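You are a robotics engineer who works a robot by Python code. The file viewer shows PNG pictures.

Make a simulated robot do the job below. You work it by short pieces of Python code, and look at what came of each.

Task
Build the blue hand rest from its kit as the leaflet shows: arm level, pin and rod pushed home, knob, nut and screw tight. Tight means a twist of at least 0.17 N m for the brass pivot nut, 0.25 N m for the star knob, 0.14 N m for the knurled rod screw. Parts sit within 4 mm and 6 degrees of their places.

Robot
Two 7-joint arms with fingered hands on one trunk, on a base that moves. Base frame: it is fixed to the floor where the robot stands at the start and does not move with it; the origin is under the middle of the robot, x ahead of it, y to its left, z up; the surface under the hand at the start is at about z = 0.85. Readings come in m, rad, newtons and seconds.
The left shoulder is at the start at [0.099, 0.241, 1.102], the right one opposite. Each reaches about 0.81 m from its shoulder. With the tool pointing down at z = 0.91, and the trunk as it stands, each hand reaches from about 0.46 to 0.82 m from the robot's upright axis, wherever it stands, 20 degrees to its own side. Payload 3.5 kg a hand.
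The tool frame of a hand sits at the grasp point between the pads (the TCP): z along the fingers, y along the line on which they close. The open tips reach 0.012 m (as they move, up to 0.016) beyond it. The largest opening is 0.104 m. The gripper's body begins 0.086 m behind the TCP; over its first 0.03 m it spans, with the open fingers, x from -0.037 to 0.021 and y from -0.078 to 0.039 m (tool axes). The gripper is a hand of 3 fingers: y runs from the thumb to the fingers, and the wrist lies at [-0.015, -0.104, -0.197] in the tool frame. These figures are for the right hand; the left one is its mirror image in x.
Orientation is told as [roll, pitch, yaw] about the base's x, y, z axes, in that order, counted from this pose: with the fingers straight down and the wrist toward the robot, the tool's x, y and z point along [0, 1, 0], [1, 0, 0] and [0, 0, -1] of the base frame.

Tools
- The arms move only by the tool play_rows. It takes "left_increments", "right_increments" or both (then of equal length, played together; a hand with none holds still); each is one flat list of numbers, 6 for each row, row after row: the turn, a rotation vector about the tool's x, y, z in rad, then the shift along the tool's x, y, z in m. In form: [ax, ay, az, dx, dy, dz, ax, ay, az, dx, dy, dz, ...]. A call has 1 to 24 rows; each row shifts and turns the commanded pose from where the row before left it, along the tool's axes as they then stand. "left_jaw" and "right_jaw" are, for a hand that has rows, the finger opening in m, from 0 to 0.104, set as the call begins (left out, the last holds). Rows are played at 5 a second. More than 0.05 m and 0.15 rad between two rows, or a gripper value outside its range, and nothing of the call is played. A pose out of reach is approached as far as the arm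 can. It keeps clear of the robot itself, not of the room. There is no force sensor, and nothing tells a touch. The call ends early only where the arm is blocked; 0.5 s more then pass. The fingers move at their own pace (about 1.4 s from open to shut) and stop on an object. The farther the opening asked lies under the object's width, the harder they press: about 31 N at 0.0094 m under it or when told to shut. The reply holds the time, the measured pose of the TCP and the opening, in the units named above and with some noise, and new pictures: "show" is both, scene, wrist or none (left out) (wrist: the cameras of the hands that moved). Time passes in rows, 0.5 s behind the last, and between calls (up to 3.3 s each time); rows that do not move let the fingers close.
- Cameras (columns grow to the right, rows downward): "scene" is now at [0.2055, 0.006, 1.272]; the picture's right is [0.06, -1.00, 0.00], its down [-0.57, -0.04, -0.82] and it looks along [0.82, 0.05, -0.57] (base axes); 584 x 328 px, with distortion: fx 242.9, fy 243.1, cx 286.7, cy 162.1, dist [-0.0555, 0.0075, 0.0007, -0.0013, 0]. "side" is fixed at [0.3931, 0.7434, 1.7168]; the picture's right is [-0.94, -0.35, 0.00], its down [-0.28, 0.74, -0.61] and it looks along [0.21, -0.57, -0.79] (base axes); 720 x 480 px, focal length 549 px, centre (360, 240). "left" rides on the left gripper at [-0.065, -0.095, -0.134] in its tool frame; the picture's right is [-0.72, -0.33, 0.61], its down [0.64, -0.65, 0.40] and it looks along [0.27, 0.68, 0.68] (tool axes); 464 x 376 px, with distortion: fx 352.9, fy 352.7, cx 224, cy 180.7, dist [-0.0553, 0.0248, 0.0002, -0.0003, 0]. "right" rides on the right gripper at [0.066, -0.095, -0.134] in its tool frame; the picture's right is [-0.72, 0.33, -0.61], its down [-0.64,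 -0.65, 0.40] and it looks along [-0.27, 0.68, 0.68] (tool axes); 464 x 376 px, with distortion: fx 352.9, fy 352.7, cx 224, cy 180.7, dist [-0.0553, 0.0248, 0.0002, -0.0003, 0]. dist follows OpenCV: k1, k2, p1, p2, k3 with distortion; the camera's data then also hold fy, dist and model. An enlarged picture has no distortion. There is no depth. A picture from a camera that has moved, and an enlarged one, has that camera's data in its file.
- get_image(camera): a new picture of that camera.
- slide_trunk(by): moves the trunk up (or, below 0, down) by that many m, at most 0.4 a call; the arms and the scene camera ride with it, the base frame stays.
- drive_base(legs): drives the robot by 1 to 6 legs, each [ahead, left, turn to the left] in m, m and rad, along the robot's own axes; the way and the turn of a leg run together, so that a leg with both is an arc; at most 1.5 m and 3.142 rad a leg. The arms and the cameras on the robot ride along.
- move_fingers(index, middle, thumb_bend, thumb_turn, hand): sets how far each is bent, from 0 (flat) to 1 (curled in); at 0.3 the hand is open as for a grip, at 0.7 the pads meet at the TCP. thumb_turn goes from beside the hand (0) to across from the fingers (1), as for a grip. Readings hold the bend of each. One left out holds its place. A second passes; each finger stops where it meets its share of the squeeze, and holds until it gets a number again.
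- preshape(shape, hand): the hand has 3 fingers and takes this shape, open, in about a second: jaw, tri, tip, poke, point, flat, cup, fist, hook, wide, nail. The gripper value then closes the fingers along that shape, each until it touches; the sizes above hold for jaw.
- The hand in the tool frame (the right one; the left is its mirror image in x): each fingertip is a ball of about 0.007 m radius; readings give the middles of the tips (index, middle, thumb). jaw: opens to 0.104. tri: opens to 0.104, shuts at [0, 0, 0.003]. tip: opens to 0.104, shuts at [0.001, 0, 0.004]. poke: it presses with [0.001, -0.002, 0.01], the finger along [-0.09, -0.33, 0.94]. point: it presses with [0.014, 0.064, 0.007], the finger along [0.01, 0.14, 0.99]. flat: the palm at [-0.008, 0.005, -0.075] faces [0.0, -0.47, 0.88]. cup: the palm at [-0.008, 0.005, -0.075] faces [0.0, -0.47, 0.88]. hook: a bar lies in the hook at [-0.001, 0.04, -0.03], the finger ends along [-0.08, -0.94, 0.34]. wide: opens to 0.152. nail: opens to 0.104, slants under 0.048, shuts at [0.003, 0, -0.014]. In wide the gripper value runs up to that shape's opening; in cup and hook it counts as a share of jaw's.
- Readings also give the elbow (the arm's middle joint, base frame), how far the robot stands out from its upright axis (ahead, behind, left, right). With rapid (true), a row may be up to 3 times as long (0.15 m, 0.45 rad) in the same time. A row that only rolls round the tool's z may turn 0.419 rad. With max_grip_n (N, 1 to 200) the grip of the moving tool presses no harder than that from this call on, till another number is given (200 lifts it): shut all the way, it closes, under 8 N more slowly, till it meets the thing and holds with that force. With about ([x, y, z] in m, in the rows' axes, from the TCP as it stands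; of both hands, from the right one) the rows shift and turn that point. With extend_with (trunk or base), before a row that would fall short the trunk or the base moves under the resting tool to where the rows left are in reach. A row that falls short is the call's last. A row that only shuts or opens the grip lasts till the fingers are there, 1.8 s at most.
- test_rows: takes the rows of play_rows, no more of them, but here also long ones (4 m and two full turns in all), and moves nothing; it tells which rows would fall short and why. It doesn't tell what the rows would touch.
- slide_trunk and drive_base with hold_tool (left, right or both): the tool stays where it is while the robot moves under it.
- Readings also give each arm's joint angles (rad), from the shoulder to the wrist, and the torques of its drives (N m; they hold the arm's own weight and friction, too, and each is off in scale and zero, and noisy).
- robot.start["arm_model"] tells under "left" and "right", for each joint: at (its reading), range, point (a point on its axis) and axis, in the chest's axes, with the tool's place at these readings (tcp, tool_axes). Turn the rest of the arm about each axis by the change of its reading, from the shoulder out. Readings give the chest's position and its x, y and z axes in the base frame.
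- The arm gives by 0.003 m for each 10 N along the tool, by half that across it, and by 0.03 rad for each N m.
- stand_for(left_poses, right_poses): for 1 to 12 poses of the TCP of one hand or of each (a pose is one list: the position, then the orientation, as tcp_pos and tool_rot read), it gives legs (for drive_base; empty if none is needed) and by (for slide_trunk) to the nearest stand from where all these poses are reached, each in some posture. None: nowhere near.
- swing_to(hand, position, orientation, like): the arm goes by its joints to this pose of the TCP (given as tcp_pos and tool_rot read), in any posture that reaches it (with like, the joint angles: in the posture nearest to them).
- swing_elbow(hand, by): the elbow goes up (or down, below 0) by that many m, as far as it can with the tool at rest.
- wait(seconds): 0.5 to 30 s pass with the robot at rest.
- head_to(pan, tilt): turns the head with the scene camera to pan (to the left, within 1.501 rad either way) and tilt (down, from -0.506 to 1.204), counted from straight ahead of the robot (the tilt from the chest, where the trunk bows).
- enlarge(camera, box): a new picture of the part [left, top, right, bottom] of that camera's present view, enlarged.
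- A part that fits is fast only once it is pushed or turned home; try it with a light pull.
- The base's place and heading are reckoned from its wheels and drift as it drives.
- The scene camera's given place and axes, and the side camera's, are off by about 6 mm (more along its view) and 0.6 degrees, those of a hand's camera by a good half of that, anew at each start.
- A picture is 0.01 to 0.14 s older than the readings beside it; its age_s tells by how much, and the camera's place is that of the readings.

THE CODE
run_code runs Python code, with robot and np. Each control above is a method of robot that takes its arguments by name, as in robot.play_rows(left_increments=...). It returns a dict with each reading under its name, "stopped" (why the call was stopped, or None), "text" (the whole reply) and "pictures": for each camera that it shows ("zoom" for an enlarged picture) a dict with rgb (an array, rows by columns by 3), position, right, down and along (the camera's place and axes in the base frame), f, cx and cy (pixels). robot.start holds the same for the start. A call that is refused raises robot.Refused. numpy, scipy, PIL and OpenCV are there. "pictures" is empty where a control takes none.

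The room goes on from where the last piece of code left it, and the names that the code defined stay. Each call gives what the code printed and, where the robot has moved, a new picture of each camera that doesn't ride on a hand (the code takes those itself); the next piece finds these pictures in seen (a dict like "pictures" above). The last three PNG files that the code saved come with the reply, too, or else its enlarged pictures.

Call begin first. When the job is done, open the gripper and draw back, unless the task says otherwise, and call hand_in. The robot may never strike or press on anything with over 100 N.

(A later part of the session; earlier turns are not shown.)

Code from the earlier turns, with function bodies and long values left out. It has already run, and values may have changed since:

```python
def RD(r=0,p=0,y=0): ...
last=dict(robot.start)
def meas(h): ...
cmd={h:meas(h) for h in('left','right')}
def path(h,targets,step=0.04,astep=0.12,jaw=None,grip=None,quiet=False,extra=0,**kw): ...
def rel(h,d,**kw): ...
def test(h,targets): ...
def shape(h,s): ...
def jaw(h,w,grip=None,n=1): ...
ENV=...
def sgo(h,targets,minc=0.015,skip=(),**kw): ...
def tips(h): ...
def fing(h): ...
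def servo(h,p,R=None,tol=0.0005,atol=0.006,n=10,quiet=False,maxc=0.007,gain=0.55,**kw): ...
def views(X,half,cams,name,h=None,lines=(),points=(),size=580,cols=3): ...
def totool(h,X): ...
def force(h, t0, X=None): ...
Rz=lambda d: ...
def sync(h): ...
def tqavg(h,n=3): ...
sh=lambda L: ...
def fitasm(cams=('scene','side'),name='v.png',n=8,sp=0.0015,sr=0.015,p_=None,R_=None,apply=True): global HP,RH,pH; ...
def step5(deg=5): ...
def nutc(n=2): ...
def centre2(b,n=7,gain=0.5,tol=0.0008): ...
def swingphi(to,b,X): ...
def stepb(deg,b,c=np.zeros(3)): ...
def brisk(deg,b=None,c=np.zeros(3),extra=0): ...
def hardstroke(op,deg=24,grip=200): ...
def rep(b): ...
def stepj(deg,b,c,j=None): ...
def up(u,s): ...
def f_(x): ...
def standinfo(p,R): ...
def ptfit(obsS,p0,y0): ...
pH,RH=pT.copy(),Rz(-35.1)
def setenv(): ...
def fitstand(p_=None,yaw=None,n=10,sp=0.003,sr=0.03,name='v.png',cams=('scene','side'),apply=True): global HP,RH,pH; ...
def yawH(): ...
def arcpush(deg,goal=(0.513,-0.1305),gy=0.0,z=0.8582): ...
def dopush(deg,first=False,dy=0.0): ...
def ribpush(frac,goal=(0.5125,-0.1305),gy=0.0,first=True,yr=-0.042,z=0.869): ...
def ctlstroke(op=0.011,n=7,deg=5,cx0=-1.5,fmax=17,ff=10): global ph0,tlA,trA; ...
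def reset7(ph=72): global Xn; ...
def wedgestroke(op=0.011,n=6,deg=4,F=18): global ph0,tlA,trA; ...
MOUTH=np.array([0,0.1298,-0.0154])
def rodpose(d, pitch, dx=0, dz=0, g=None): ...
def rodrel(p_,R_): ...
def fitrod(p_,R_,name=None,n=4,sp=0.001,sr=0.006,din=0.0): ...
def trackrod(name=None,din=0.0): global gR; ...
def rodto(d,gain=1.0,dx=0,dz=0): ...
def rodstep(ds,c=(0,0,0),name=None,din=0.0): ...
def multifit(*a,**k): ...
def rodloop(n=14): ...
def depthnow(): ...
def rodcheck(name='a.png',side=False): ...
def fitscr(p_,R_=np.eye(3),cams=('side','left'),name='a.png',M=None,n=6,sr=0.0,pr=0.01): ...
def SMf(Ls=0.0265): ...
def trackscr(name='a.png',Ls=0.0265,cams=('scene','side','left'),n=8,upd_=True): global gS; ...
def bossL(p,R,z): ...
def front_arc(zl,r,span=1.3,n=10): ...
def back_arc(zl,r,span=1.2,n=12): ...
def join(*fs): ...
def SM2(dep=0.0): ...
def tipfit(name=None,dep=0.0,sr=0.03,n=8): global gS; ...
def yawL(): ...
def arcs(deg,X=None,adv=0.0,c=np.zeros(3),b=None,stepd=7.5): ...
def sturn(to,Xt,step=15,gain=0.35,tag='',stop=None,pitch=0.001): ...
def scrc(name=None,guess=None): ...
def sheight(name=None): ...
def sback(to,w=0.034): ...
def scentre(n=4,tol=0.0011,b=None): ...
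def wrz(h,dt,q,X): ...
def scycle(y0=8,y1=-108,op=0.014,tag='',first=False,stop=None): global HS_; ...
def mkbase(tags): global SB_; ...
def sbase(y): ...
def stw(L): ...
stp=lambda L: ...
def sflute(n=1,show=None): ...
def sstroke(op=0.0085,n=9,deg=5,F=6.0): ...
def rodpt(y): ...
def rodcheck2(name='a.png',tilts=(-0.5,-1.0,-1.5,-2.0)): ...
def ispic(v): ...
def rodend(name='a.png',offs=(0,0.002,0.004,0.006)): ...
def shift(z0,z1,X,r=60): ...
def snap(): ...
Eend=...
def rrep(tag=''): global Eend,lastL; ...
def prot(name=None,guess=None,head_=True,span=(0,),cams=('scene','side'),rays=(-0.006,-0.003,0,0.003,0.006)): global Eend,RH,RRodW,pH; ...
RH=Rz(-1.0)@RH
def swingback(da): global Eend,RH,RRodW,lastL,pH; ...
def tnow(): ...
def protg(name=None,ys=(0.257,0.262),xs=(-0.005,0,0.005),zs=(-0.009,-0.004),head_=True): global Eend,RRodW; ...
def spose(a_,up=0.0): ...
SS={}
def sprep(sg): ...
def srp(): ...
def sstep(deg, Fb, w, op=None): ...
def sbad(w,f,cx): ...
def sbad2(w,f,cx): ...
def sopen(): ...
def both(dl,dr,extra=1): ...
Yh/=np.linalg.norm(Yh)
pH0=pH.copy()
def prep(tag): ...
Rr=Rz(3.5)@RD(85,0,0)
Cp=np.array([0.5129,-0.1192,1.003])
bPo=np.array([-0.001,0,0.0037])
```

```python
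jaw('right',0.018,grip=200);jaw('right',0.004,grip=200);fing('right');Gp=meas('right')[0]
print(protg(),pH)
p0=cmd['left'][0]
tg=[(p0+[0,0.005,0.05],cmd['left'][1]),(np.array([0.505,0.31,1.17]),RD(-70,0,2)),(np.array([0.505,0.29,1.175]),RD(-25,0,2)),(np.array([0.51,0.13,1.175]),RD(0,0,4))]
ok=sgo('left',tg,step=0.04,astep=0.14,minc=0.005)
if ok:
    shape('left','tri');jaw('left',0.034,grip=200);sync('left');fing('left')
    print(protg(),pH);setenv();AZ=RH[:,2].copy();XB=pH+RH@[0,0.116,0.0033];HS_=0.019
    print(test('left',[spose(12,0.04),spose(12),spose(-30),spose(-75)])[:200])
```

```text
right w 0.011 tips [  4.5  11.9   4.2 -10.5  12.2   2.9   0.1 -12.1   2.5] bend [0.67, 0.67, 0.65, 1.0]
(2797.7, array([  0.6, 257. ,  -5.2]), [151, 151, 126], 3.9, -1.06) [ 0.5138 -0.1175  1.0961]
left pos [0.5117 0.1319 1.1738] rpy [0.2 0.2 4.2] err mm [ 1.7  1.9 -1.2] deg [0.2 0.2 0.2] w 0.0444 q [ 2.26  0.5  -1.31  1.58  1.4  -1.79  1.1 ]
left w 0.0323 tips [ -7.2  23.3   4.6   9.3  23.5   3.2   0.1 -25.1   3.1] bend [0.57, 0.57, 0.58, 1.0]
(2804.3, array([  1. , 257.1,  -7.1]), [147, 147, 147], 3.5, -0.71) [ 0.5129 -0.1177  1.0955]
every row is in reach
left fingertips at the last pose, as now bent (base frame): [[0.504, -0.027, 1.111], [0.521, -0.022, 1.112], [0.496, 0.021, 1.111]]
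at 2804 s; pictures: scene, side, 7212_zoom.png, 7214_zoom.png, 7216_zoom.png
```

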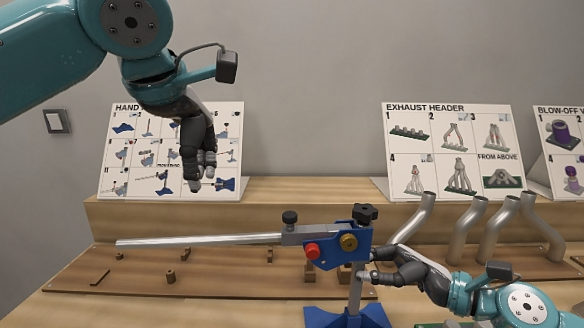

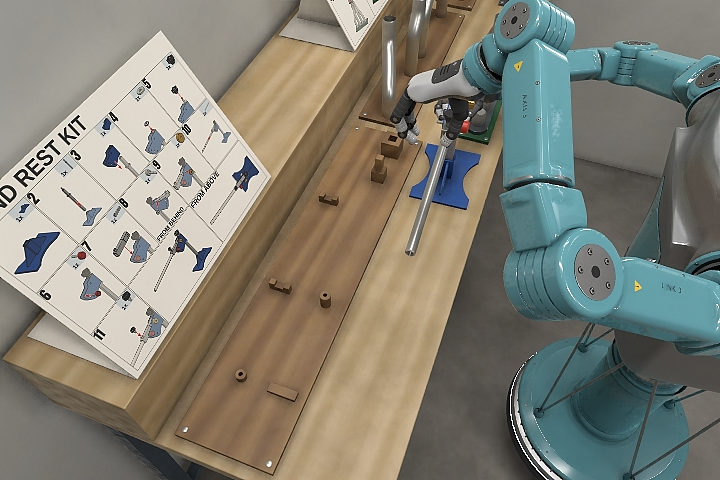

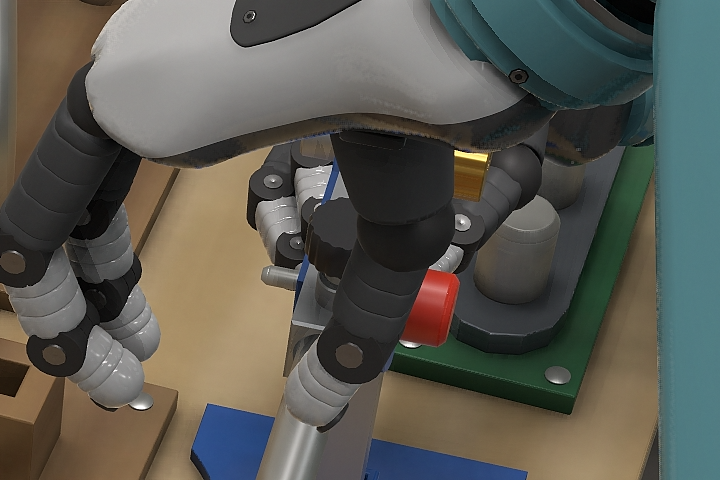

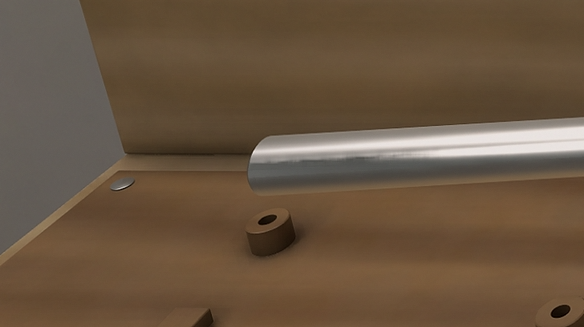

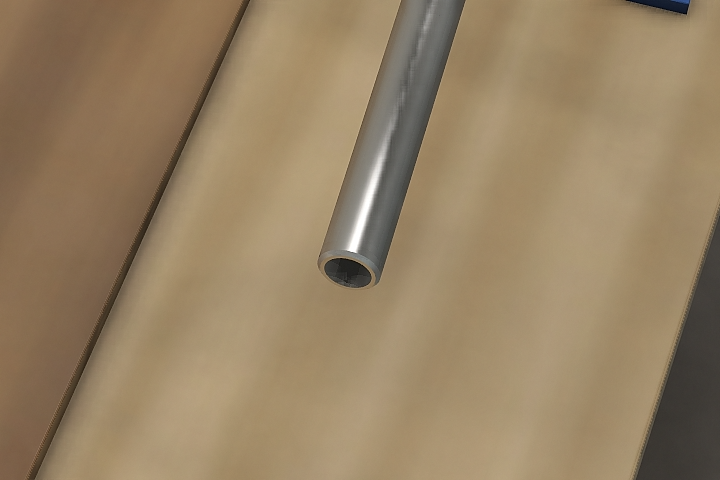

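```python
bS=np.array([0.0,0.0008,-0.003]);bTop=bS.copy()
ok=sgo('left',[spose(8,0.045),spose(8,0.016)],step=0.03,astep=0.14,extra=1)
if ok:
    X=scrc();print('screw vs expected',((X-XB-AZ*HS_)@RH*1000).round(1),'in tool',(totool('left',X)*1000).round(1))
    e=totool('left',X)-bS;rel('left',meas('left')[1]@np.array([e[0],e[1],0])*0.7,quiet=True,extra=1)
    for i in range(2): rel('left',-AZ*0.008,quiet=True,extra=1)
    scentre(n=4,tol=0.0012)
    print(sflute()[1:],sflute()[1:])
    sprep(-1)
    jaw('left',0.013,grip=200);w,f,cx,c_,ang=srp()
    for i in range(10):
        if sbad(w,f,cx) or w[3]>0.13: print('stop');break
        w,f,cx,c_,ang=sstep(-6,-np.clip(0.5-1.5*cx,0,4),w)
    if sopen(): print(protg());AZ=RH[:,2].copy();XB=pH+RH@[0,0.116,0.0033];print(pH,sflute()[1:],sflute()[1:])
```

```text
left pos [ 0.5051 -0.0045  1.1309] rpy [-0.6 -0.3 11.4] err mm [ 0.3 -2.8  1.5] deg [ 0.2 -0.1 -0.1] w 0.032 q [ 2.33  0.14 -1.5   1.44  1.43 -1.72  1.46]
screw vs expected [-0.4  0.6  0. ] in tool [ 3.5  0.6 14.5]
centre [1.2 2.8 0.5] [-2.5  0.6  0.3] [-0.3 -0.2 -0.2]  yaw 8
(2.9, 0.3) (2.9, 0.3)
7 twist 0.01 F [0.5 0.3 1.8] R [-1.1 -0.8  0.1] tips [ -8.5  13.4   9.3  13.   -0.2 -15.8] cx 0.7 c [ 0.2  3.  -3.6] X [2.2 1. ] screw 4.8 0.29
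1 twist -0.04 F [ 0.2 -0.6  0.6] R [-0.   1.2 -0.3] tips [ -8.5  13.4   9.3  13.   -0.6 -16.1] cx 0.7 c [-0.5  3.9 -3.6] X [3.1 0.4] screw 8.5 0.29
-5 twist 0.00 F [-0.1 -0.8  0.5] R [-1.2 -0.5  0.1] tips [ -8.5  13.4   9.3  13.    0.5 -16.1] cx 0.7 c [-0.7  2.1 -3.5] X [ 2.5 -0.1] screw 14.4 0.29
-12 twist 0.04 F [-0.1 -0.3 -0.5] R [ 1.3  1.5 -0.1] tips [ -8.5  13.4   9.3  13.    0.5 -16.1] cx 0.7 c [-1.4  0.8 -3.4] X [ 0.9 -0.5] screw 0.8 0.29
-18 twist -0.04 F [-0.6 -0.4  0.1] R [ 0.2  0.5 -0.1] tips [ -8.5  13.4   9.3  13.    0.5 -16.1] cx 0.7 c [-0.4  1.3 -3.5] X [1.4 0.2] screw 6.4 0.3
-24 twist 0.08 F [-0.3  0.3 -0.1] R [ 2.5  1.  -0.9] tips [ -8.5  13.4   9.   14.6   0.5 -16.1] cx 1.4 c [-0.9  2.2 -3.5] X [ 1.8 -0.5] screw 12.5 0.3
-29 twist -0.02 F [-0.4 -0.2  0.3] R [ 1.3  1.2 -0.7] tips [ -8.7  15.    9.5  12.4   0.5 -16.1] cx -0.3 c [ 0.4  2.7 -3.6] X [3.6 0.2] screw 17.4 0.3
-35 twist -0.06 F [-0.3 -1.7 -2. ] R [-0.1  0.3 -0.5] tips [ -8.7  15.    9.5  12.4   0.5 -16.1] cx -0.3 c [ 0.   3.4 -3.7] X [ 3.5 -1.2] screw 2.8 0.29
-41 twist -0.01 F [-0.5 -0.9 -0.9] R [ 0.1 -0.2 -0.8] tips [ -8.7  15.    9.5  12.4   0.5 -16.1] cx -0.3 c [ 0.3  2.5 -3.8] X [ 2.2 -0.4] screw 9.0 0.31
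-47 twist -0.00 F [-0.6 -0.  -0.9] R [ 0.9  0.8 -1.1] tips [ -8.8  16.2   9.5  12.4   0.5 -16.1] cx -0.8 c [-0.9  2.1 -3.7] X [ 1.1 -0.8] screw 15.1 0.3
-54 twist 0.04 F [-0.8  0.6 -1. ] R [ 0.7 -0.7 -1.1] tips [ -8.6  15.9   8.8  13.7   0.5 -16.1] cx -0.1 c [-1.9  1.5 -3.8] X [-0.2 -1.1] screw 1.8 0.3
(2821.7, array([  2.1, 257.1,  -7. ]), [144, 144, 144], 3.4, -0.7)
[ 0.5127 -0.1178  1.0954] (1.1, 0.32) (1.5, 0.32)
at 2822 s; pictures: scene, side, 7315_zoom.png, 7317_zoom.png, 7319_zoom.png
```

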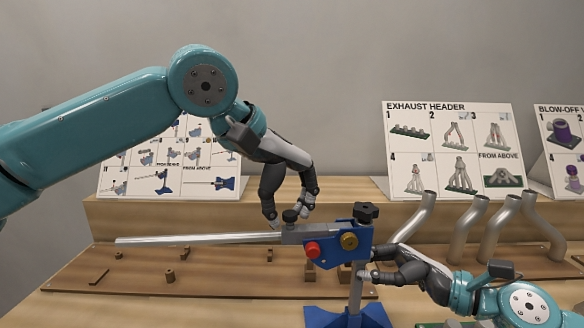

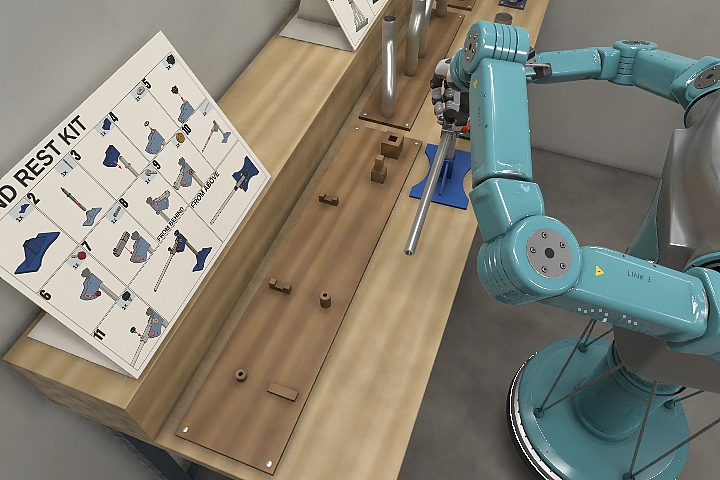

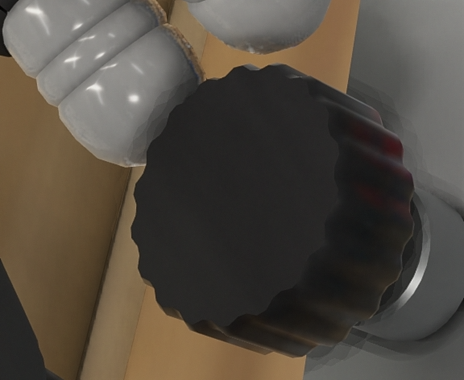

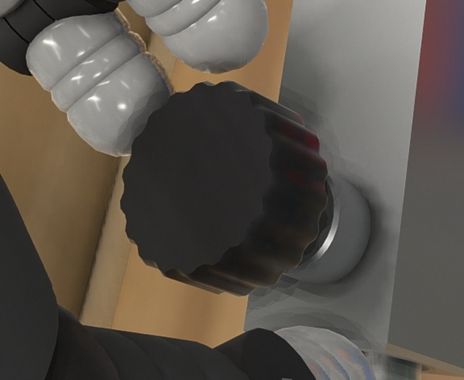

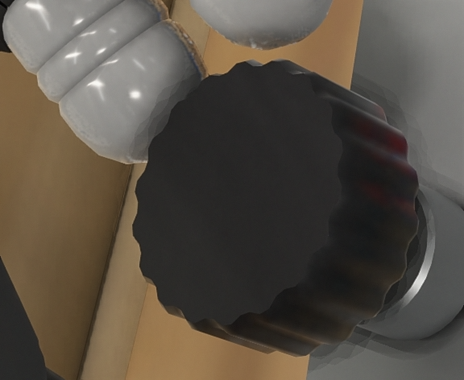

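```python
def tstroke(target=19.5,op=0.0085,F=5.5,n=10,y0=16):
    global AZ,XB
    sback(y0);scentre(n=5,tol=0.0012);a0=sflute()[1];print('start angle',a0)
    sprep(-1);jaw('left',0.013,grip=200);w,f,cx,c_,ang=srp();A=a0
    for i in range(n):
        if abs(f[2,0])>3.8 or f[2,1]>-12 or cx>4 or cx<-3.5 or abs(w[0])>5 or abs(w[1])>10 or abs(w[2])>7: print('stop');break
        w,f,cx,c_,ang=sstep(-4,-np.clip(F*min(1,(i+1)/3)-1.5*cx,1.0,F+2.5),w,op=op if i==1 else None)
        if ang==ang: A=A+((ang-A+8)%20-8)
        if A>=target: print('reached',A);break
    # unload: a little turn back and less side force
    pm=meas('left')[0];path('left',[(pm+(cmd['left'][0]-pm)*0.4,cmd['left'][1])],step=0.004,quiet=True);w,f,cx,c_,ang=srp()
    if sopen(): print(protg());AZ=RH[:,2].copy();XB=pH+RH@[0,0.116,0.0033];print(pH,'released',sflute()[1:],sflute()[1:])
bS=np.array([-0.0008,0.0008,-0.003]);bTop=bS.copy()
tstroke(target=21)
```

```text
centre [-0.   1.5  1.4] [ 0.2 -0.3 -1. ]  yaw 16
start angle 1.5
15 twist -0.01 F [ 2.   1.2 -0.3] R [-1.8  0.  -0. ] tips [ -7.9  15.2  10.3  12.9  -1.  -13.7] cx -0.1 c [ 0.5  3.4 -4.2] X [3.1 0.9] screw 15.0 0.13
11 twist 0.11 F [ 0.9 -1.2 -0.8] R [-1.8  1.4 -0.1] tips [ -8.6  17.3   8.6  14.6  -0.2 -15.3] cx -0.3 c [ 0.   1.9 -3.9] X [ 1.5 -0.2] screw 6.4 0.28
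7 twist -0.00 F [ 0.7 -1.9 -1.1] R [0.4 0.7 0.5] tips [ -8.6  16.3  10.1  12.4   0.4 -13.8] cx -0.9 c [-0.6  4.8 -3.3] X [3.  0.3] screw 10.2 0.3
3 twist 0.03 F [ 0.4 -3.6 -2.5] R [-2.1  2.1  1.1] tips [ -8.8  16.1  10.1  12.4   0.4 -13.8] cx -0.8 c [ 0.7  3.7 -3.6] X [ 3.4 -0.7] screw 15.5 0.28
-1 twist 0.10 F [ 0.6 -4.7 -2.2] R [-0.8  4.4  0.8] tips [ -8.8  16.1  10.1  12.4   0.4 -13.8] cx -0.8 c [ 1.4  3.3 -1.4] X [ 3.6 -1.1] screw 18.2 0.28
-5 twist 0.02 F [-1.  -5.3 -2. ] R [-0.5  4.3  1.1] tips [ -8.8  16.1  10.1  12.4  -1.4 -14.2] cx -0.8 c [ 1.1  4.6 -1.3] X [ 5.3 -1.7] screw 0.4 0.29
-9 twist 0.11 F [-0.8 -6.4 -1.5] R [0.  5.4 0.9] tips [ -8.8  16.1  10.1  12.4  -1.4 -14.2] cx -0.8 c [ 2.6  5.2 -2.8] X [ 5.6 -2.2] screw 2.8 0.29
reached 22.8
-9 twist 0.14 F [-0.1 -5.8 -1.8] R [-0.3  5.1  1. ] tips [ -8.8  16.1  10.1  12.4  -1.4 -14.2] cx -0.8 c [-1.8 -2.2 -2.8] X [-2.9 -5.2] screw nan 0
(2835.9, array([  1.1, 257. ,  -7.1]), [146, 146, 146], 2.9, -0.71)
[ 0.512  -0.1178  1.0956] released (1.6, 0.31) (0.5, 0.3)
at 2836 s; pictures: scene, side, 7390_zoom.png, 7392_zoom.png, 7394_zoom.png
```

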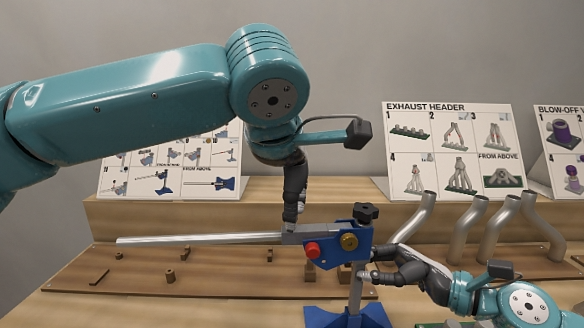

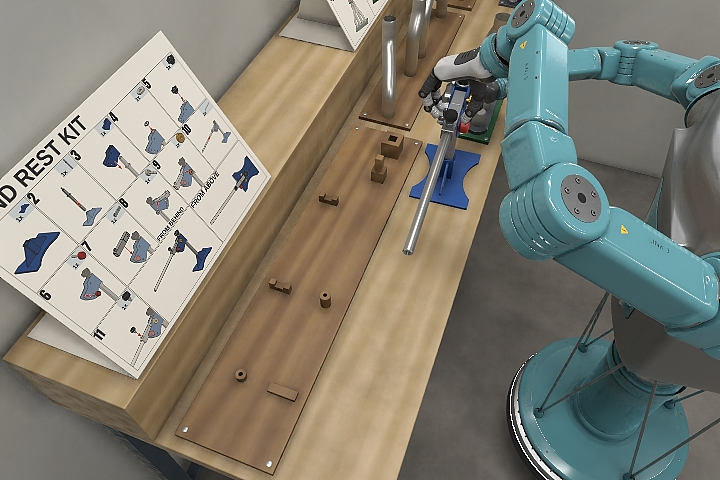

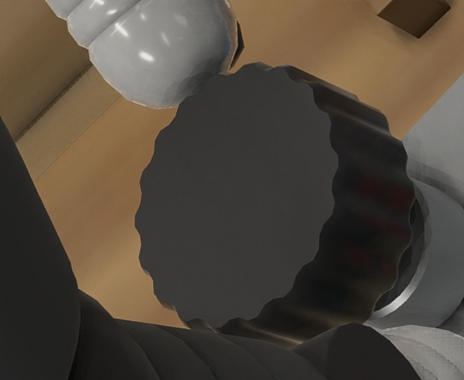

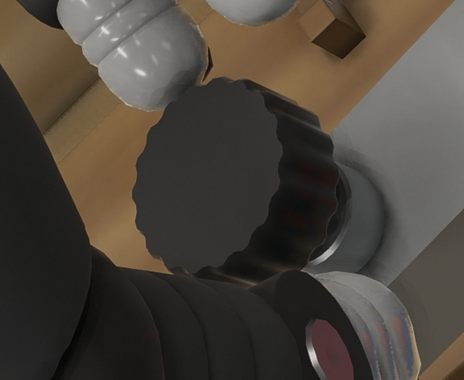

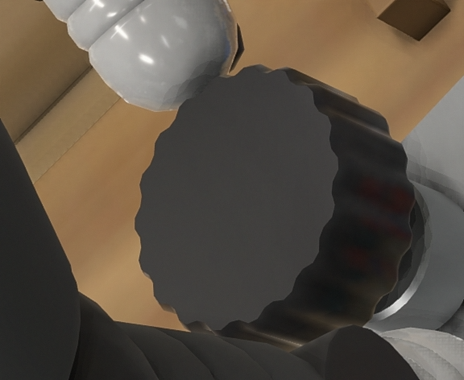

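```python
def tstroke2(op=0.0085,F=5.5,n=10,y0=14,tw=0.21):
    global AZ,XB
    sback(y0);scentre(n=5,tol=0.0012);a0=sflute()[1];print('start angle',a0)
    sprep(-1);jaw('left',0.013,grip=200);w,f,cx,c_,ang=srp();W=[]
    for i in range(n):
        if abs(f[2,0])>3.8 or f[2,1]>-12 or cx>4 or cx<-3.5 or abs(w[0])>5 or abs(w[1])>10 or abs(w[2])>7: print('stop');break
        w,f,cx,c_,ang=sstep(-4,-np.clip(F*min(1,(i+1)/3)-1.5*cx,1.0,F+2.5),w,op=op if i==1 else None);W.append(w[3])
        if len(W)>2 and np.mean(W[-2:])>tw: print('twist reached');break
    Xs=XB+AZ*0.014;t2_=tqavg('left',3);q_=np.array(last['left_joint angles']);print('held',wrz('left',t2_-sbase(yawL())-SS['t0'],q_,Xs).round(2));fing('left')
    pm=meas('left')[0];path('left',[(pm+(cmd['left'][0]-pm)*0.5,cmd['left'][1])],step=0.004,quiet=True)
    if sopen():
        t3_=tqavg('left',3);print('load-unload',wrz('left',t2_-t3_,q_,Xs).round(2))
        print(protg());AZ=RH[:,2].copy();XB=pH+RH@[0,0.116,0.0033];print(pH,'released',sflute()[1:],sflute()[1:])
tstroke2()
```

```text
centre [ 1.1  2.6 -0.6] [-1.5 -0.2 -1.2] [-0.3  1.5  0.9] [ 1.7 -2.5 -0.4] [-0.3  0.4  0.6]  yaw 14
start angle 1.3
13 twist 0.03 F [ 0.  -0.1  1. ] R [-0.7  0.   0.3] tips [ -9.3  15.5   8.4  10.8   0.  -14.8] cx -1.2 c [-0.4  2.5 -2.5] X [1.7 1.3] screw 1.6 0.27
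9 twist 0.10 F [-0.4 -2.1 -1. ] R [1.  1.3 0.6] tips [ -9.6  15.6   8.9  11.4  -0.1 -16.4] cx -1.0 c [-1.5  1.7 -2.4] X [ 1.1 -0.8] screw 1.8 0.28
5 twist 0.13 F [ 0.3 -3.8 -1.5] R [0.2 2.9 1. ] tips [ -8.3  15.8   8.5  10.2  -0.9 -14.3] cx -1.6 c [-0.   1.1 -1.4] X [ 0.9 -0.1] screw 19.5 0.27
1 twist 0.09 F [-0.2 -5.3 -2. ] R [0.4 4.3 1. ] tips [ -9.6  14.9   8.5  10.2  -1.5 -14.9] cx -1.2 c [ 0.2  3.  -3. ] X [ 3.4 -0.8] screw 3.3 0.3
-3 twist 0.18 F [-1.2 -5.5 -0.8] R [-1.2  3.2  1.2] tips [ -9.6  14.9   9.6  10.   -1.5 -14.9] cx -1.3 c [ 1.5  0.9 -2.8] X [1.3 0.9] screw nan 0
-7 twist 0.18 F [ 0.  -7.2 -2.1] R [-0.6  4.3  1.2] tips [-10.1  14.8   9.6  10.   -1.5 -14.9] cx -1.3 c [-1.   3.5 -2.8] X [ 4.1 -2. ] screw 0.2 0.31
-11 twist 0.24 F [-0.5 -6.  -1.5] R [1.4 5.4 1.3] tips [-10.1  14.8   9.6  10.   -1.5 -14.9] cx -1.3 c [-1.8  3.8 -2.7] X [ 3.8 -3. ] screw 14.3 0.31
twist reached
held [-1.03 -5.4  -1.34  0.17]
left w 0.0145 tips [ -8.7  14.9   3.9   9.6  10.    1.7  -1.5 -14.9   1.7] bend [0.64, 0.69, 0.64, 1.0]
load-unload [-0.41 -5.87 -1.34  0.19]
(2853.6, array([  1.8, 257.4,  -8.1]), [146, 146, 146], 3.0, -0.52)
[ 0.5128 -0.118   1.0954] released (11.5, 0.31) (11.5, 0.31)
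at 2854 s; pictures: scene, side, 7476_zoom.png, 7478_zoom.png, 7480_zoom.png
```

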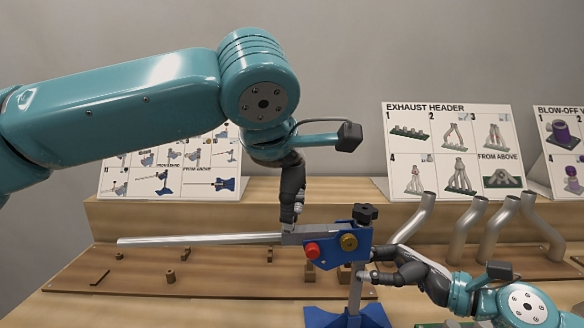

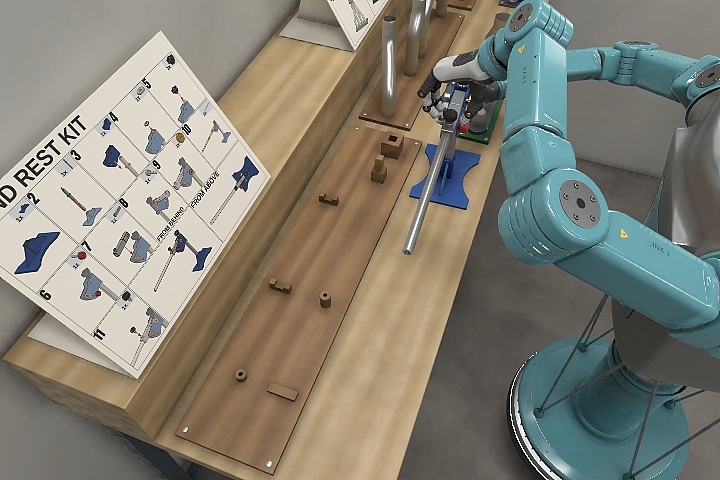

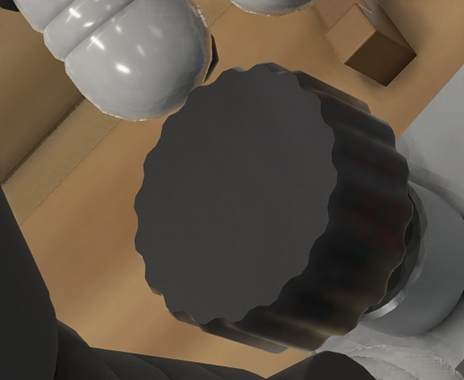

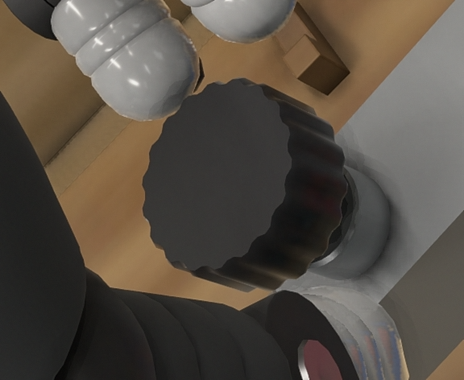

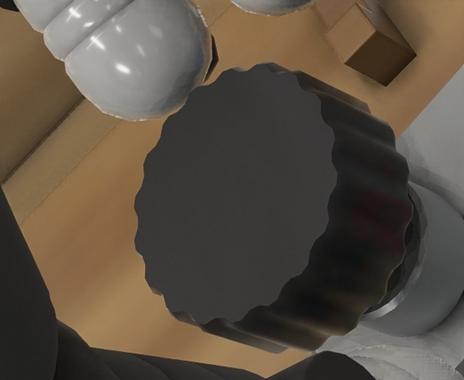

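```python
tstroke2(op=0.008,n=9,tw=0.25,y0=12)
```

```text
centre [-0.5  1.5 -0.7] [ 0.   2.  -1.3] [-0.2 -0.2  0.6]  yaw 12
start angle 12.0
10 twist 0.03 F [ 0.7 -0.   1. ] R [-1.  -0.4  0.4] tips [ -8.5  15.4   9.   13.1  -0.2 -15.9] cx -0.1 c [ 0.2  2.4 -2.5] X [1.5 1.1] screw 12.2 0.27
6 twist 0.09 F [ 0.  -2.2 -2.4] R [-0.   1.8  0.4] tips [ -8.6  15.1   9.   13.1  -1.4 -15.6] cx 0.0 c [-0.9  2.2 -2.3] X [ 1.5 -0.7] screw 12.4 0.28
2 twist 0.09 F [ 0.4 -2.3 -1.1] R [0.4 1.8 0.6] tips [ -7.1  15.4   7.8  11.1  -0.8 -13.9] cx -1.0 c [-3.2  4.2 -1.8] X [ 3.4 -1. ] screw 12.6 0.31
-1 twist 0.08 F [-0.6 -4.4 -2.5] R [-0.4  3.2  0.8] tips [ -8.9  16.1   8.9  11.1  -1.5 -14.6] cx -1.4 c [-1.3  3.3 -1. ] X [ 3.5 -1. ] screw 12.7 0.29
-5 twist 0.18 F [-1.1 -5.4 -2. ] R [-1.7  2.8  1. ] tips [ -9.9  14.5   8.9  11.1  -1.5 -14.6] cx -0.6 c [-1.4  2.4 -1.6] X [ 2.8 -2.2] screw 14.0 0.31
-9 twist 0.11 F [-1.5 -5.8 -1.3] R [0.2 3.9 0.9] tips [ -9.9  14.5  10.   10.5  -2.8 -14.3] cx -0.9 c [ 0.7  2.2 -1.1] X [3.2 0.3] screw 12.4 0.25
-13 twist 0.17 F [-0.8 -6.5 -2.2] R [-0.6  3.4  1. ] tips [ -9.9  14.5  10.   10.5  -2.8 -14.3] cx -0.9 c [-1.8  3.1 -1.1] X [ 3.5 -2.3] screw 15.1 0.31
-17 twist 0.24 F [-0.8 -6.5 -2.9] R [2.2 3.8 1. ] tips [ -8.2  16.5  10.   10.5  -3.2 -14.3] cx -1.8 c [-1.8  2.1 -0.9] X [ 1.9 -2.5] screw 12.6 0.43
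-21 twist 0.25 F [-0.8 -6.8 -2. ] R [0.8 4.  1. ] tips [ -9.   15.7   9.7  11.2  -2.5 -13.7] cx -1.1 c [ 0.2  2.4 -0.7] X [ 3.  -0.9] screw 8.3 0.16
-25 twist 0.28 F [-2.2 -6.6 -1. ] R [2.3 4.8 0.6] tips [ -9.   15.7   9.9  10.   -2.5 -13.7] cx -1.7 c [-1.1  2.8  0.8] X [ 3.2 -1.7] screw 14.6 0.37
twist reached
held [-4.88 -3.46 -2.04  0.03]
left w 0.0073 tips [-8.2  9.2  3.5  9.3 10.1  2.7  6.9 -6.9  1.1] bend [0.69, 0.68, 0.67, 1.0]
load-unload [-0.74 -0.75 -0.8   0.16]
(2872.2, array([ -4.1, 262. ,  -2.7]), [25, 23, 23], 2.8, 0.35)
[ 0.5105 -0.1199  1.0962] released (13.6, 0.32) (nan, 0)
at 2872 s; pictures: scene, side, 7571_zoom.png, 7573_zoom.png, 7575_zoom.png
```

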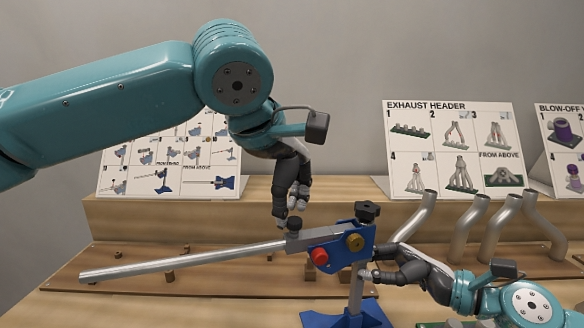

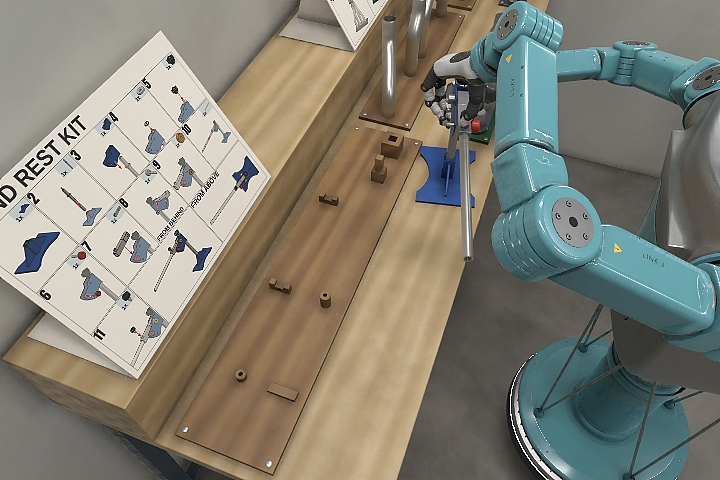

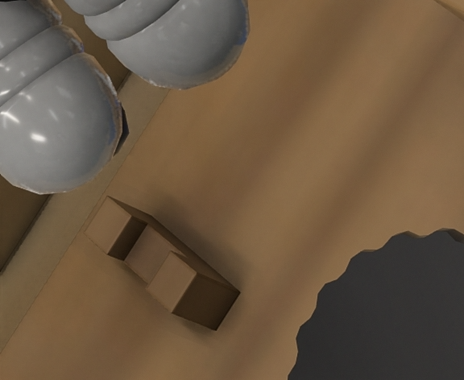

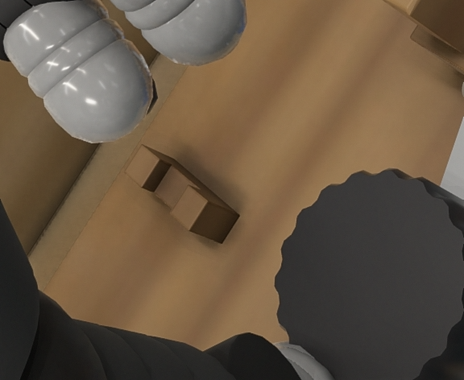

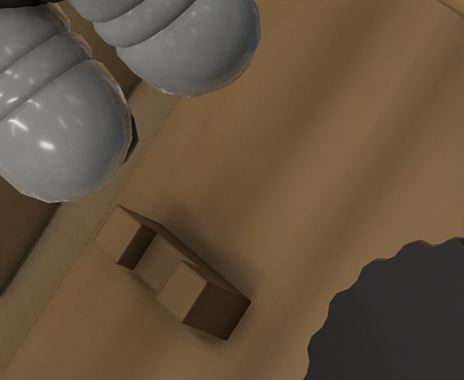

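```python
fitstand(np.array([0.509,-0.1195,1.0957]),16,n=16,sp=0.002,sr=0.04,name='b.png');fitasm(name=None)
AZ=RH[:,2].copy();XB=pH+RH@[0,0.116,0.0033];print('screw',XB,((tips('left')-XB)*1000).round(1));fing('left');fing('right');print(((tips('right')-pH)@RH*1000).round(1))
print(protg())
Z=views(XB+np.array([0,0,0.012]),0.035,['scene','side','left'],'v.png',h='left')
```

```text
scores [839, 838, 838, 838, 810] (934, 0.26)
head [ 0.5095 -0.1181  1.0963] yaw 14.8 tilt [-1.1 -0. ] base centre [ 0.5141 -0.118   0.8509] {'BL': [0.5523, -0.02, 0.8517], 'FL': [0.4325, -0.0517, 0.8493], 'FR': [0.476, -0.216, 0.8501], 'BR': [0.5958, -0.1843, 0.8524]}
head [ 0.5105 -0.1184  1.0958] [ 0.19 -0.43 15.42] (592, 0.17)
screw [ 0.4796 -0.0066  1.0993] [[ 45.6 -12.8  14. ]
 [ 52.4   3.   14.1]
 [ -0.4  15.2  15.3]]
left w 0.036 tips [ -8.1  24.3   4.2   9.1  24.4   4.1  -0.2 -29.    2.7] bend [0.57, 0.57, 0.56, 1.0]
right w 0.0111 tips [  6.6  12.1   3.5 -12.1  13.7   4.8  -0.1 -12.4   1.8] bend [0.66, 0.66, 0.65, 1.0]
[[  11.7   -1.8  -83.6]
 [  13.1   -2.6 -102.4]
 [ -12.8    0.7  -90.1]]
(2872.2, array([ -0. , 257.2,  -4.6]), [108, 104, 76], 15.5, 0.07)
at 2872 s; pictures: b.png, v.png
```

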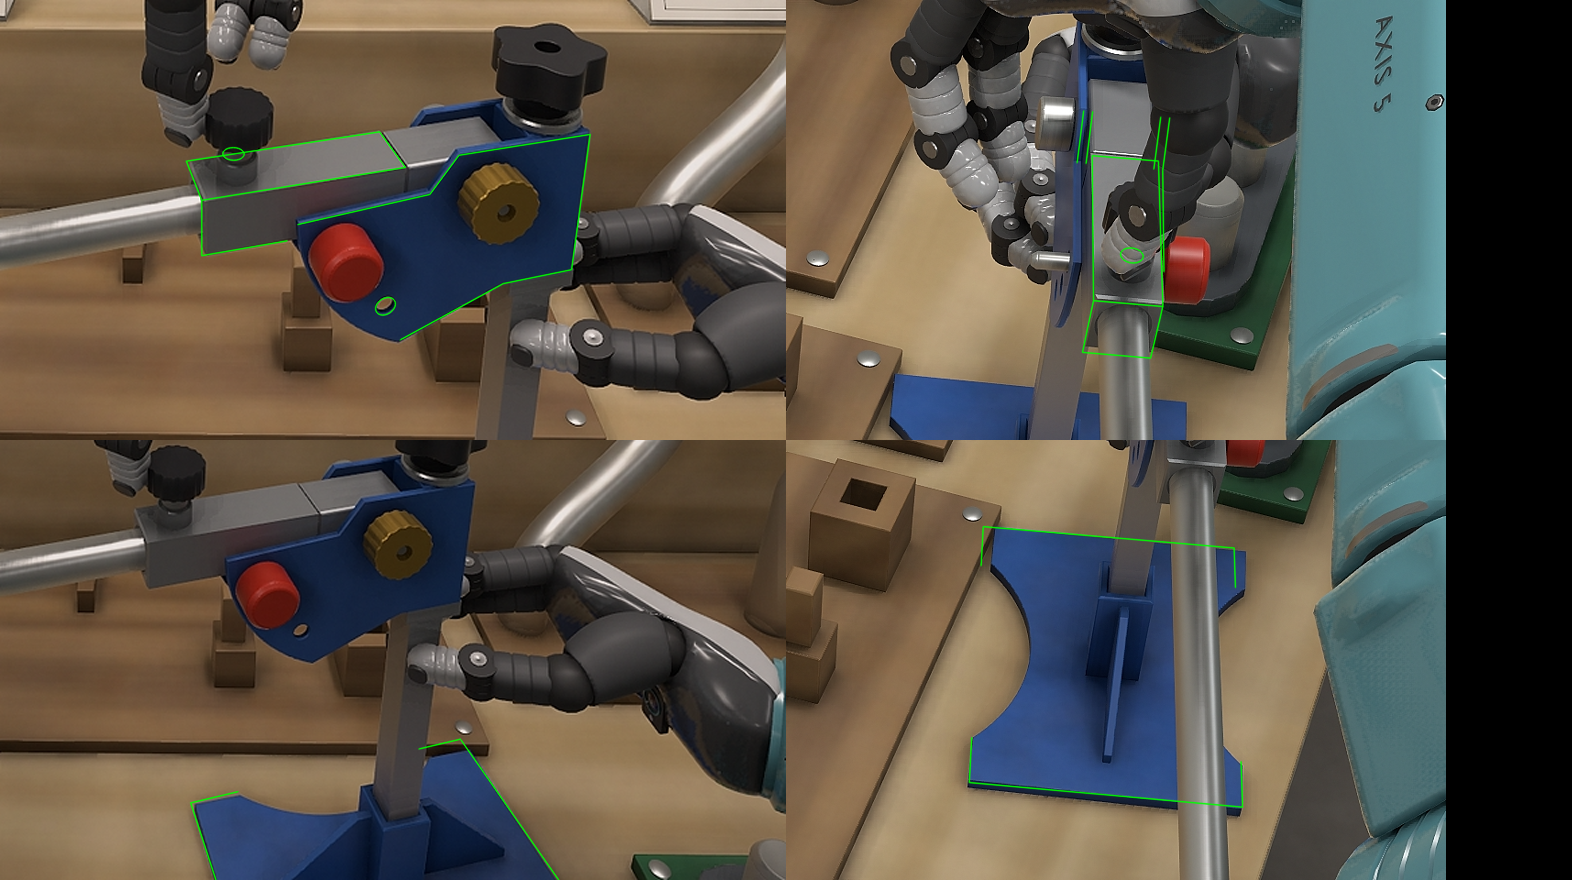

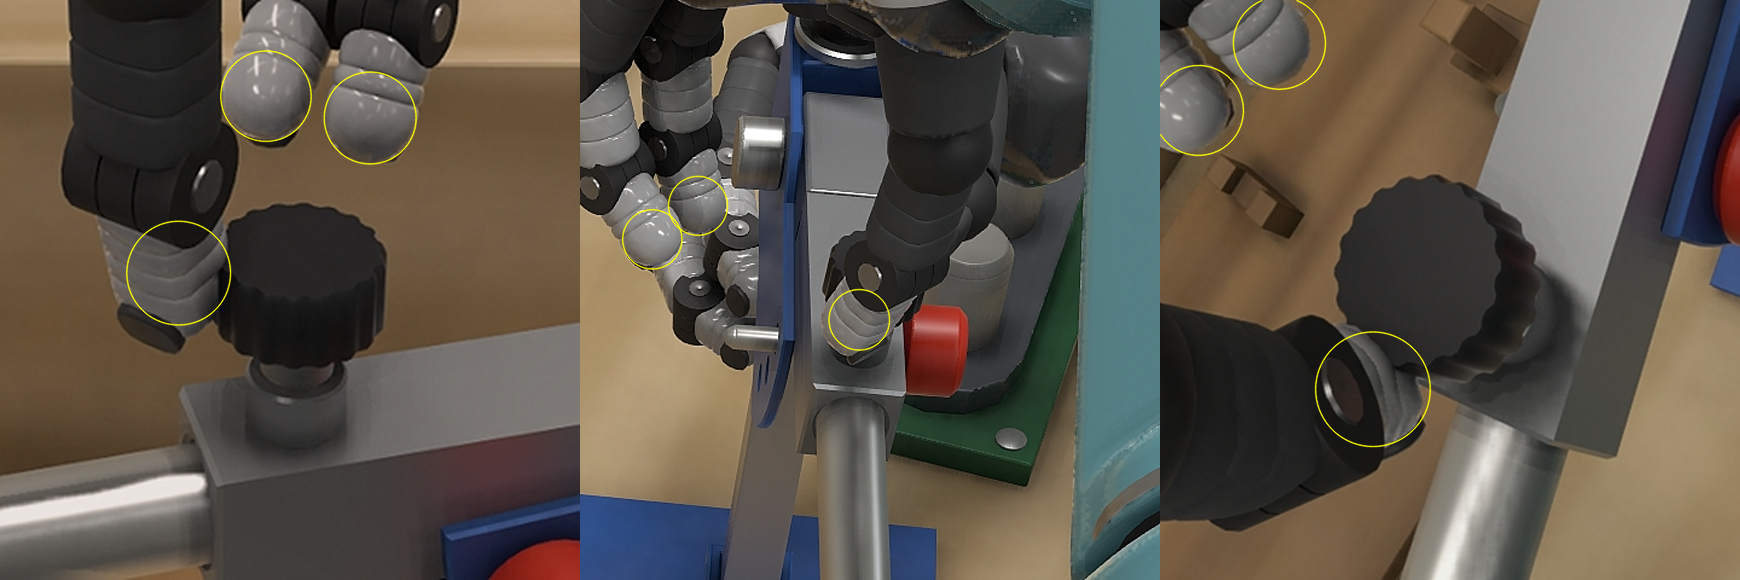

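```python
sync('left');t0=tqavg('left',1)
for i in range(4):
    rel('left',[0.0005,0.0025,0.0008],quiet=True,extra=1);print(tips('left')[2].round(4),force('left',t0).round(1))
for i in range(4):
    rel('left',[0.0,0.0005,0.006],quiet=True,extra=1);print(tips('left')[2].round(4),force('left',t0).round(1))
fitstand(np.array([0.509,-0.1185,1.0957]),14,n=12,sp=0.002,sr=0.02,name='b.png');fitasm(name=None)
AZ=RH[:,2].copy();XB=pH+RH@[0,0.116,0.0033]
print([sflute()[1:] for i in range(3)],sheight())
print(protg('a.png'))
```

```text
[0.484  0.0087 1.1144] [-0.6 -1.  -0.6]
[0.4853 0.0105 1.1164] [ 0.3 -2.3 -1.7]
[0.4846 0.0117 1.1154] [ 0.5 -3.3 -0.5]
[0.4846 0.0153 1.1165] [-0.2 -4.   0.3]
[0.4845 0.0157 1.122 ] [-0.2 -4.1  0. ]
[0.4843 0.0166 1.1287] [-0.1 -4.4 -0.3]
[0.4844 0.0163 1.1364] [ 0.9 -4.7 -1.1]
[0.4828 0.017  1.1417] [ 0.4 -4.5 -0.4]
scores [890, 889, 886, 886, 883] (942, 0.16)
head [ 0.5113 -0.1164  1.0959] yaw 13.1 tilt [-0.1  0.5] base centre [ 0.5119 -0.1183  0.8504] {'BL': [0.553, -0.0215, 0.8497], 'FL': [0.4322, -0.0496, 0.8497], 'FR': [0.4707, -0.2152, 0.8511], 'BR': [0.5915, -0.1871, 0.8511]}
head [ 0.5118 -0.1164  1.096 ] [-0.79 -0.02 13.33] (627, 0.2)
[(19.2, 0.31), (19.2, 0.31), (19.5, 0.31)] (np.float64(0.018830037532655424), array([ 0.9, -0.9, -0. ]))
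(2878.3, array([ -1.8, 257.7,  -6.6]), [133, 133, 131], 13.3, -0.79)
at 2878 s; pictures: scene, side, b.png, a.png
```

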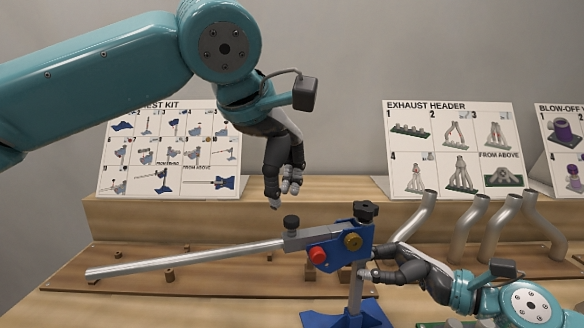

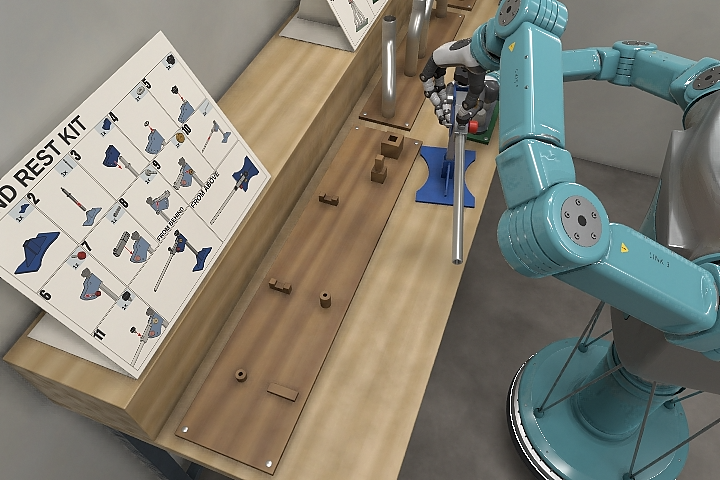

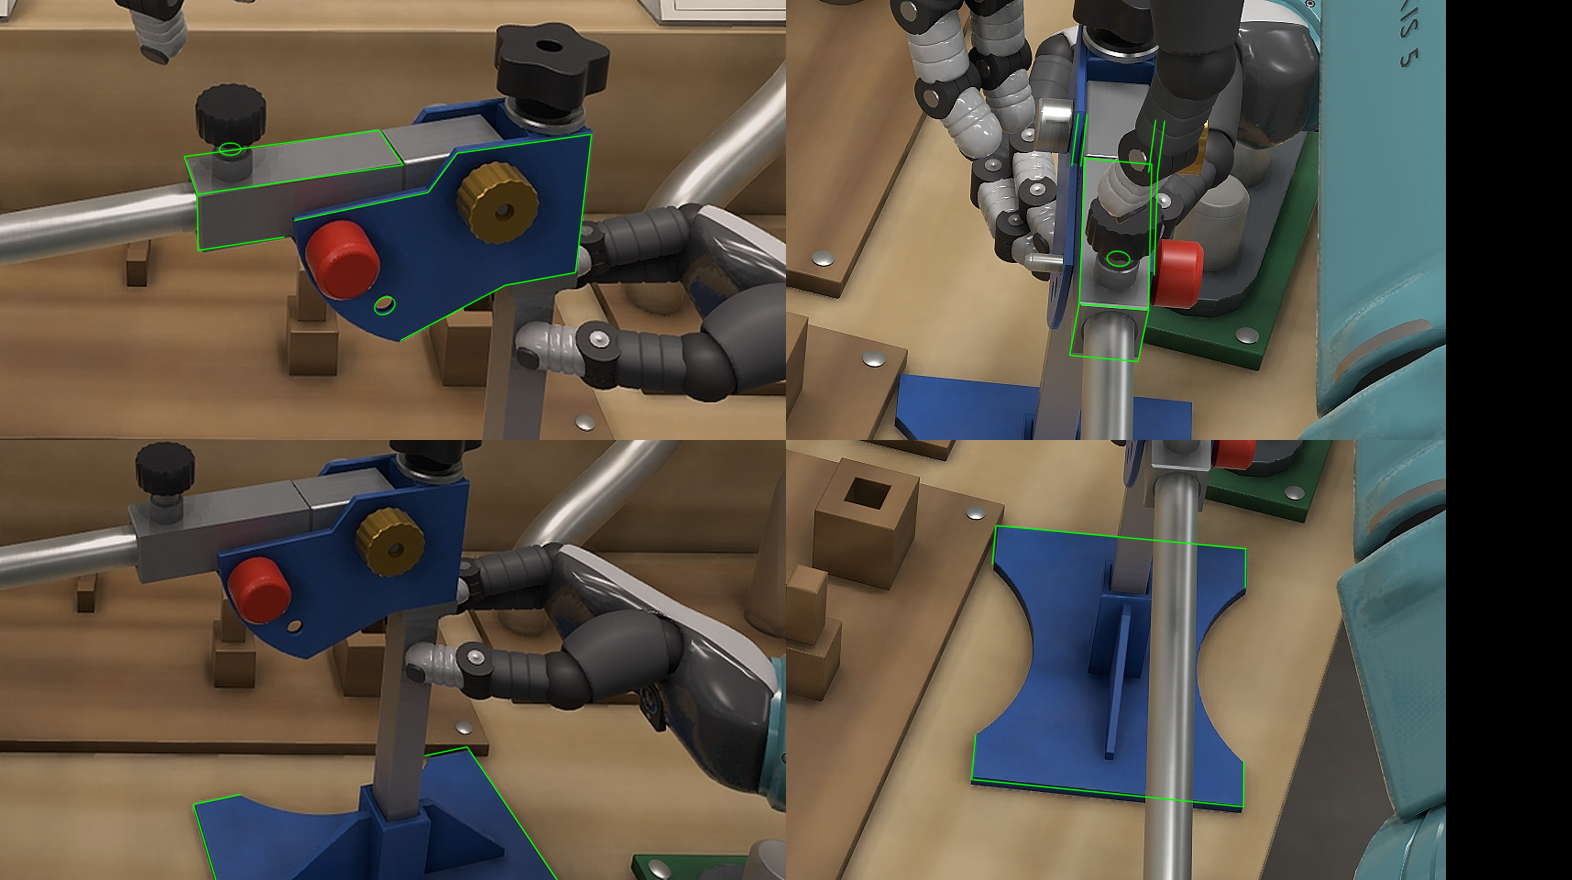

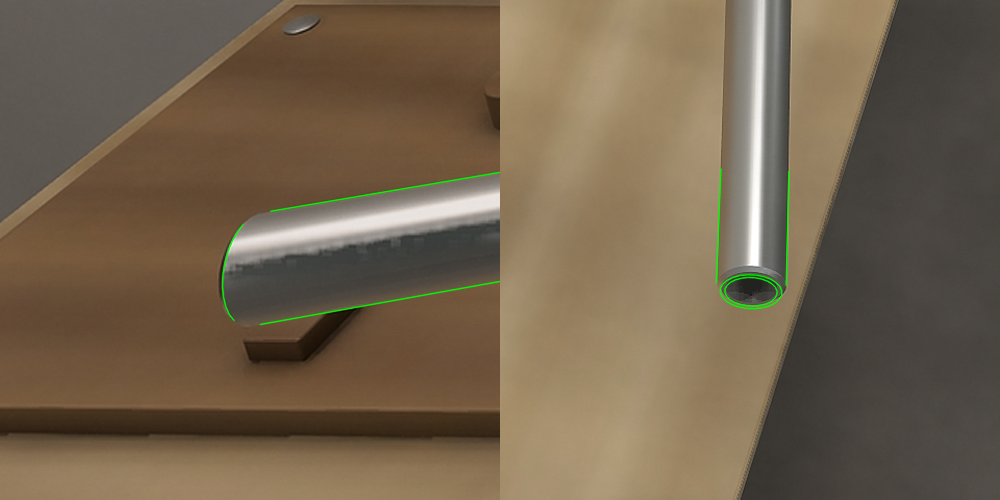

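```python
setenv();ENV.pop('rodH',None)
def rodat(y): 
    M=pH+RH@MOUTH;d=(Eend-M)/np.linalg.norm(Eend-M);return M+d*(y-MOUTH[1]),d
X,dR=rodat(0.245);yw=np.degrees(np.arctan2(-dR[0],dR[1]));RG=RD(0,0,yw);pG=X+[0,0,0.003]
rel('left',[0,0,0.012],quiet=True)
ok=sgo('left',[(np.r_[pG[:2],1.15],RG)],astep=0.14)
if ok:
    shape('left','jaw');jaw('left',0.045,grip=200);sync('left')
    print(protg());X,dR=rodat(0.245);pG=X+[0,0,0.003]
    ok=sgo('left',[(pG+[0,0,0.02],RG),(pG,RG)],step=0.02)
if ok:
    servo('left',pG,RG,n=3);print((tips('left')-X)@RG*1000)
    Z=views(X,0.04,['scene','side','left'],'v.png',h='left',lines=[np.array([rodat(0.15)[0],rodat(0.35)[0]])])
```

```text
left pos [0.4539 0.1209 1.1487] rpy [-0.5  0.2 13.7] err mm [-0.8 -0.6 -1.3] deg [-0.5  0.1 -0. ] w 0.0345 q [ 2.44  0.54 -1.5   1.84  1.57 -1.78  1.49]
(2883.0, array([ -1.9, 257.5,  -6.8]), [133, 131, 131], 13.2, -0.83)
left pos [0.4545 0.1208 1.0769] rpy [-0.1  0.1 13.8] err mm [ 0.3 -0.8  0. ] deg [-0.1  0.   0.1] w 0.0453 q [ 2.34  0.58 -1.57  2.02  1.46 -1.7   1.62]
left at [0.4536 0.1221 1.0772] off mm [-0.58  0.45  0.34] deg [-0.12  0.03  0.05] cmd off [-0.5  1.3 -0.4] n 2
[[ -5.2046  29.1453   0.8765]
 [ 11.6952  30.0287   1.4112]
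 [  0.5399 -31.3591  -0.2724]]
at 2886 s; pictures: scene, side, v.png
```

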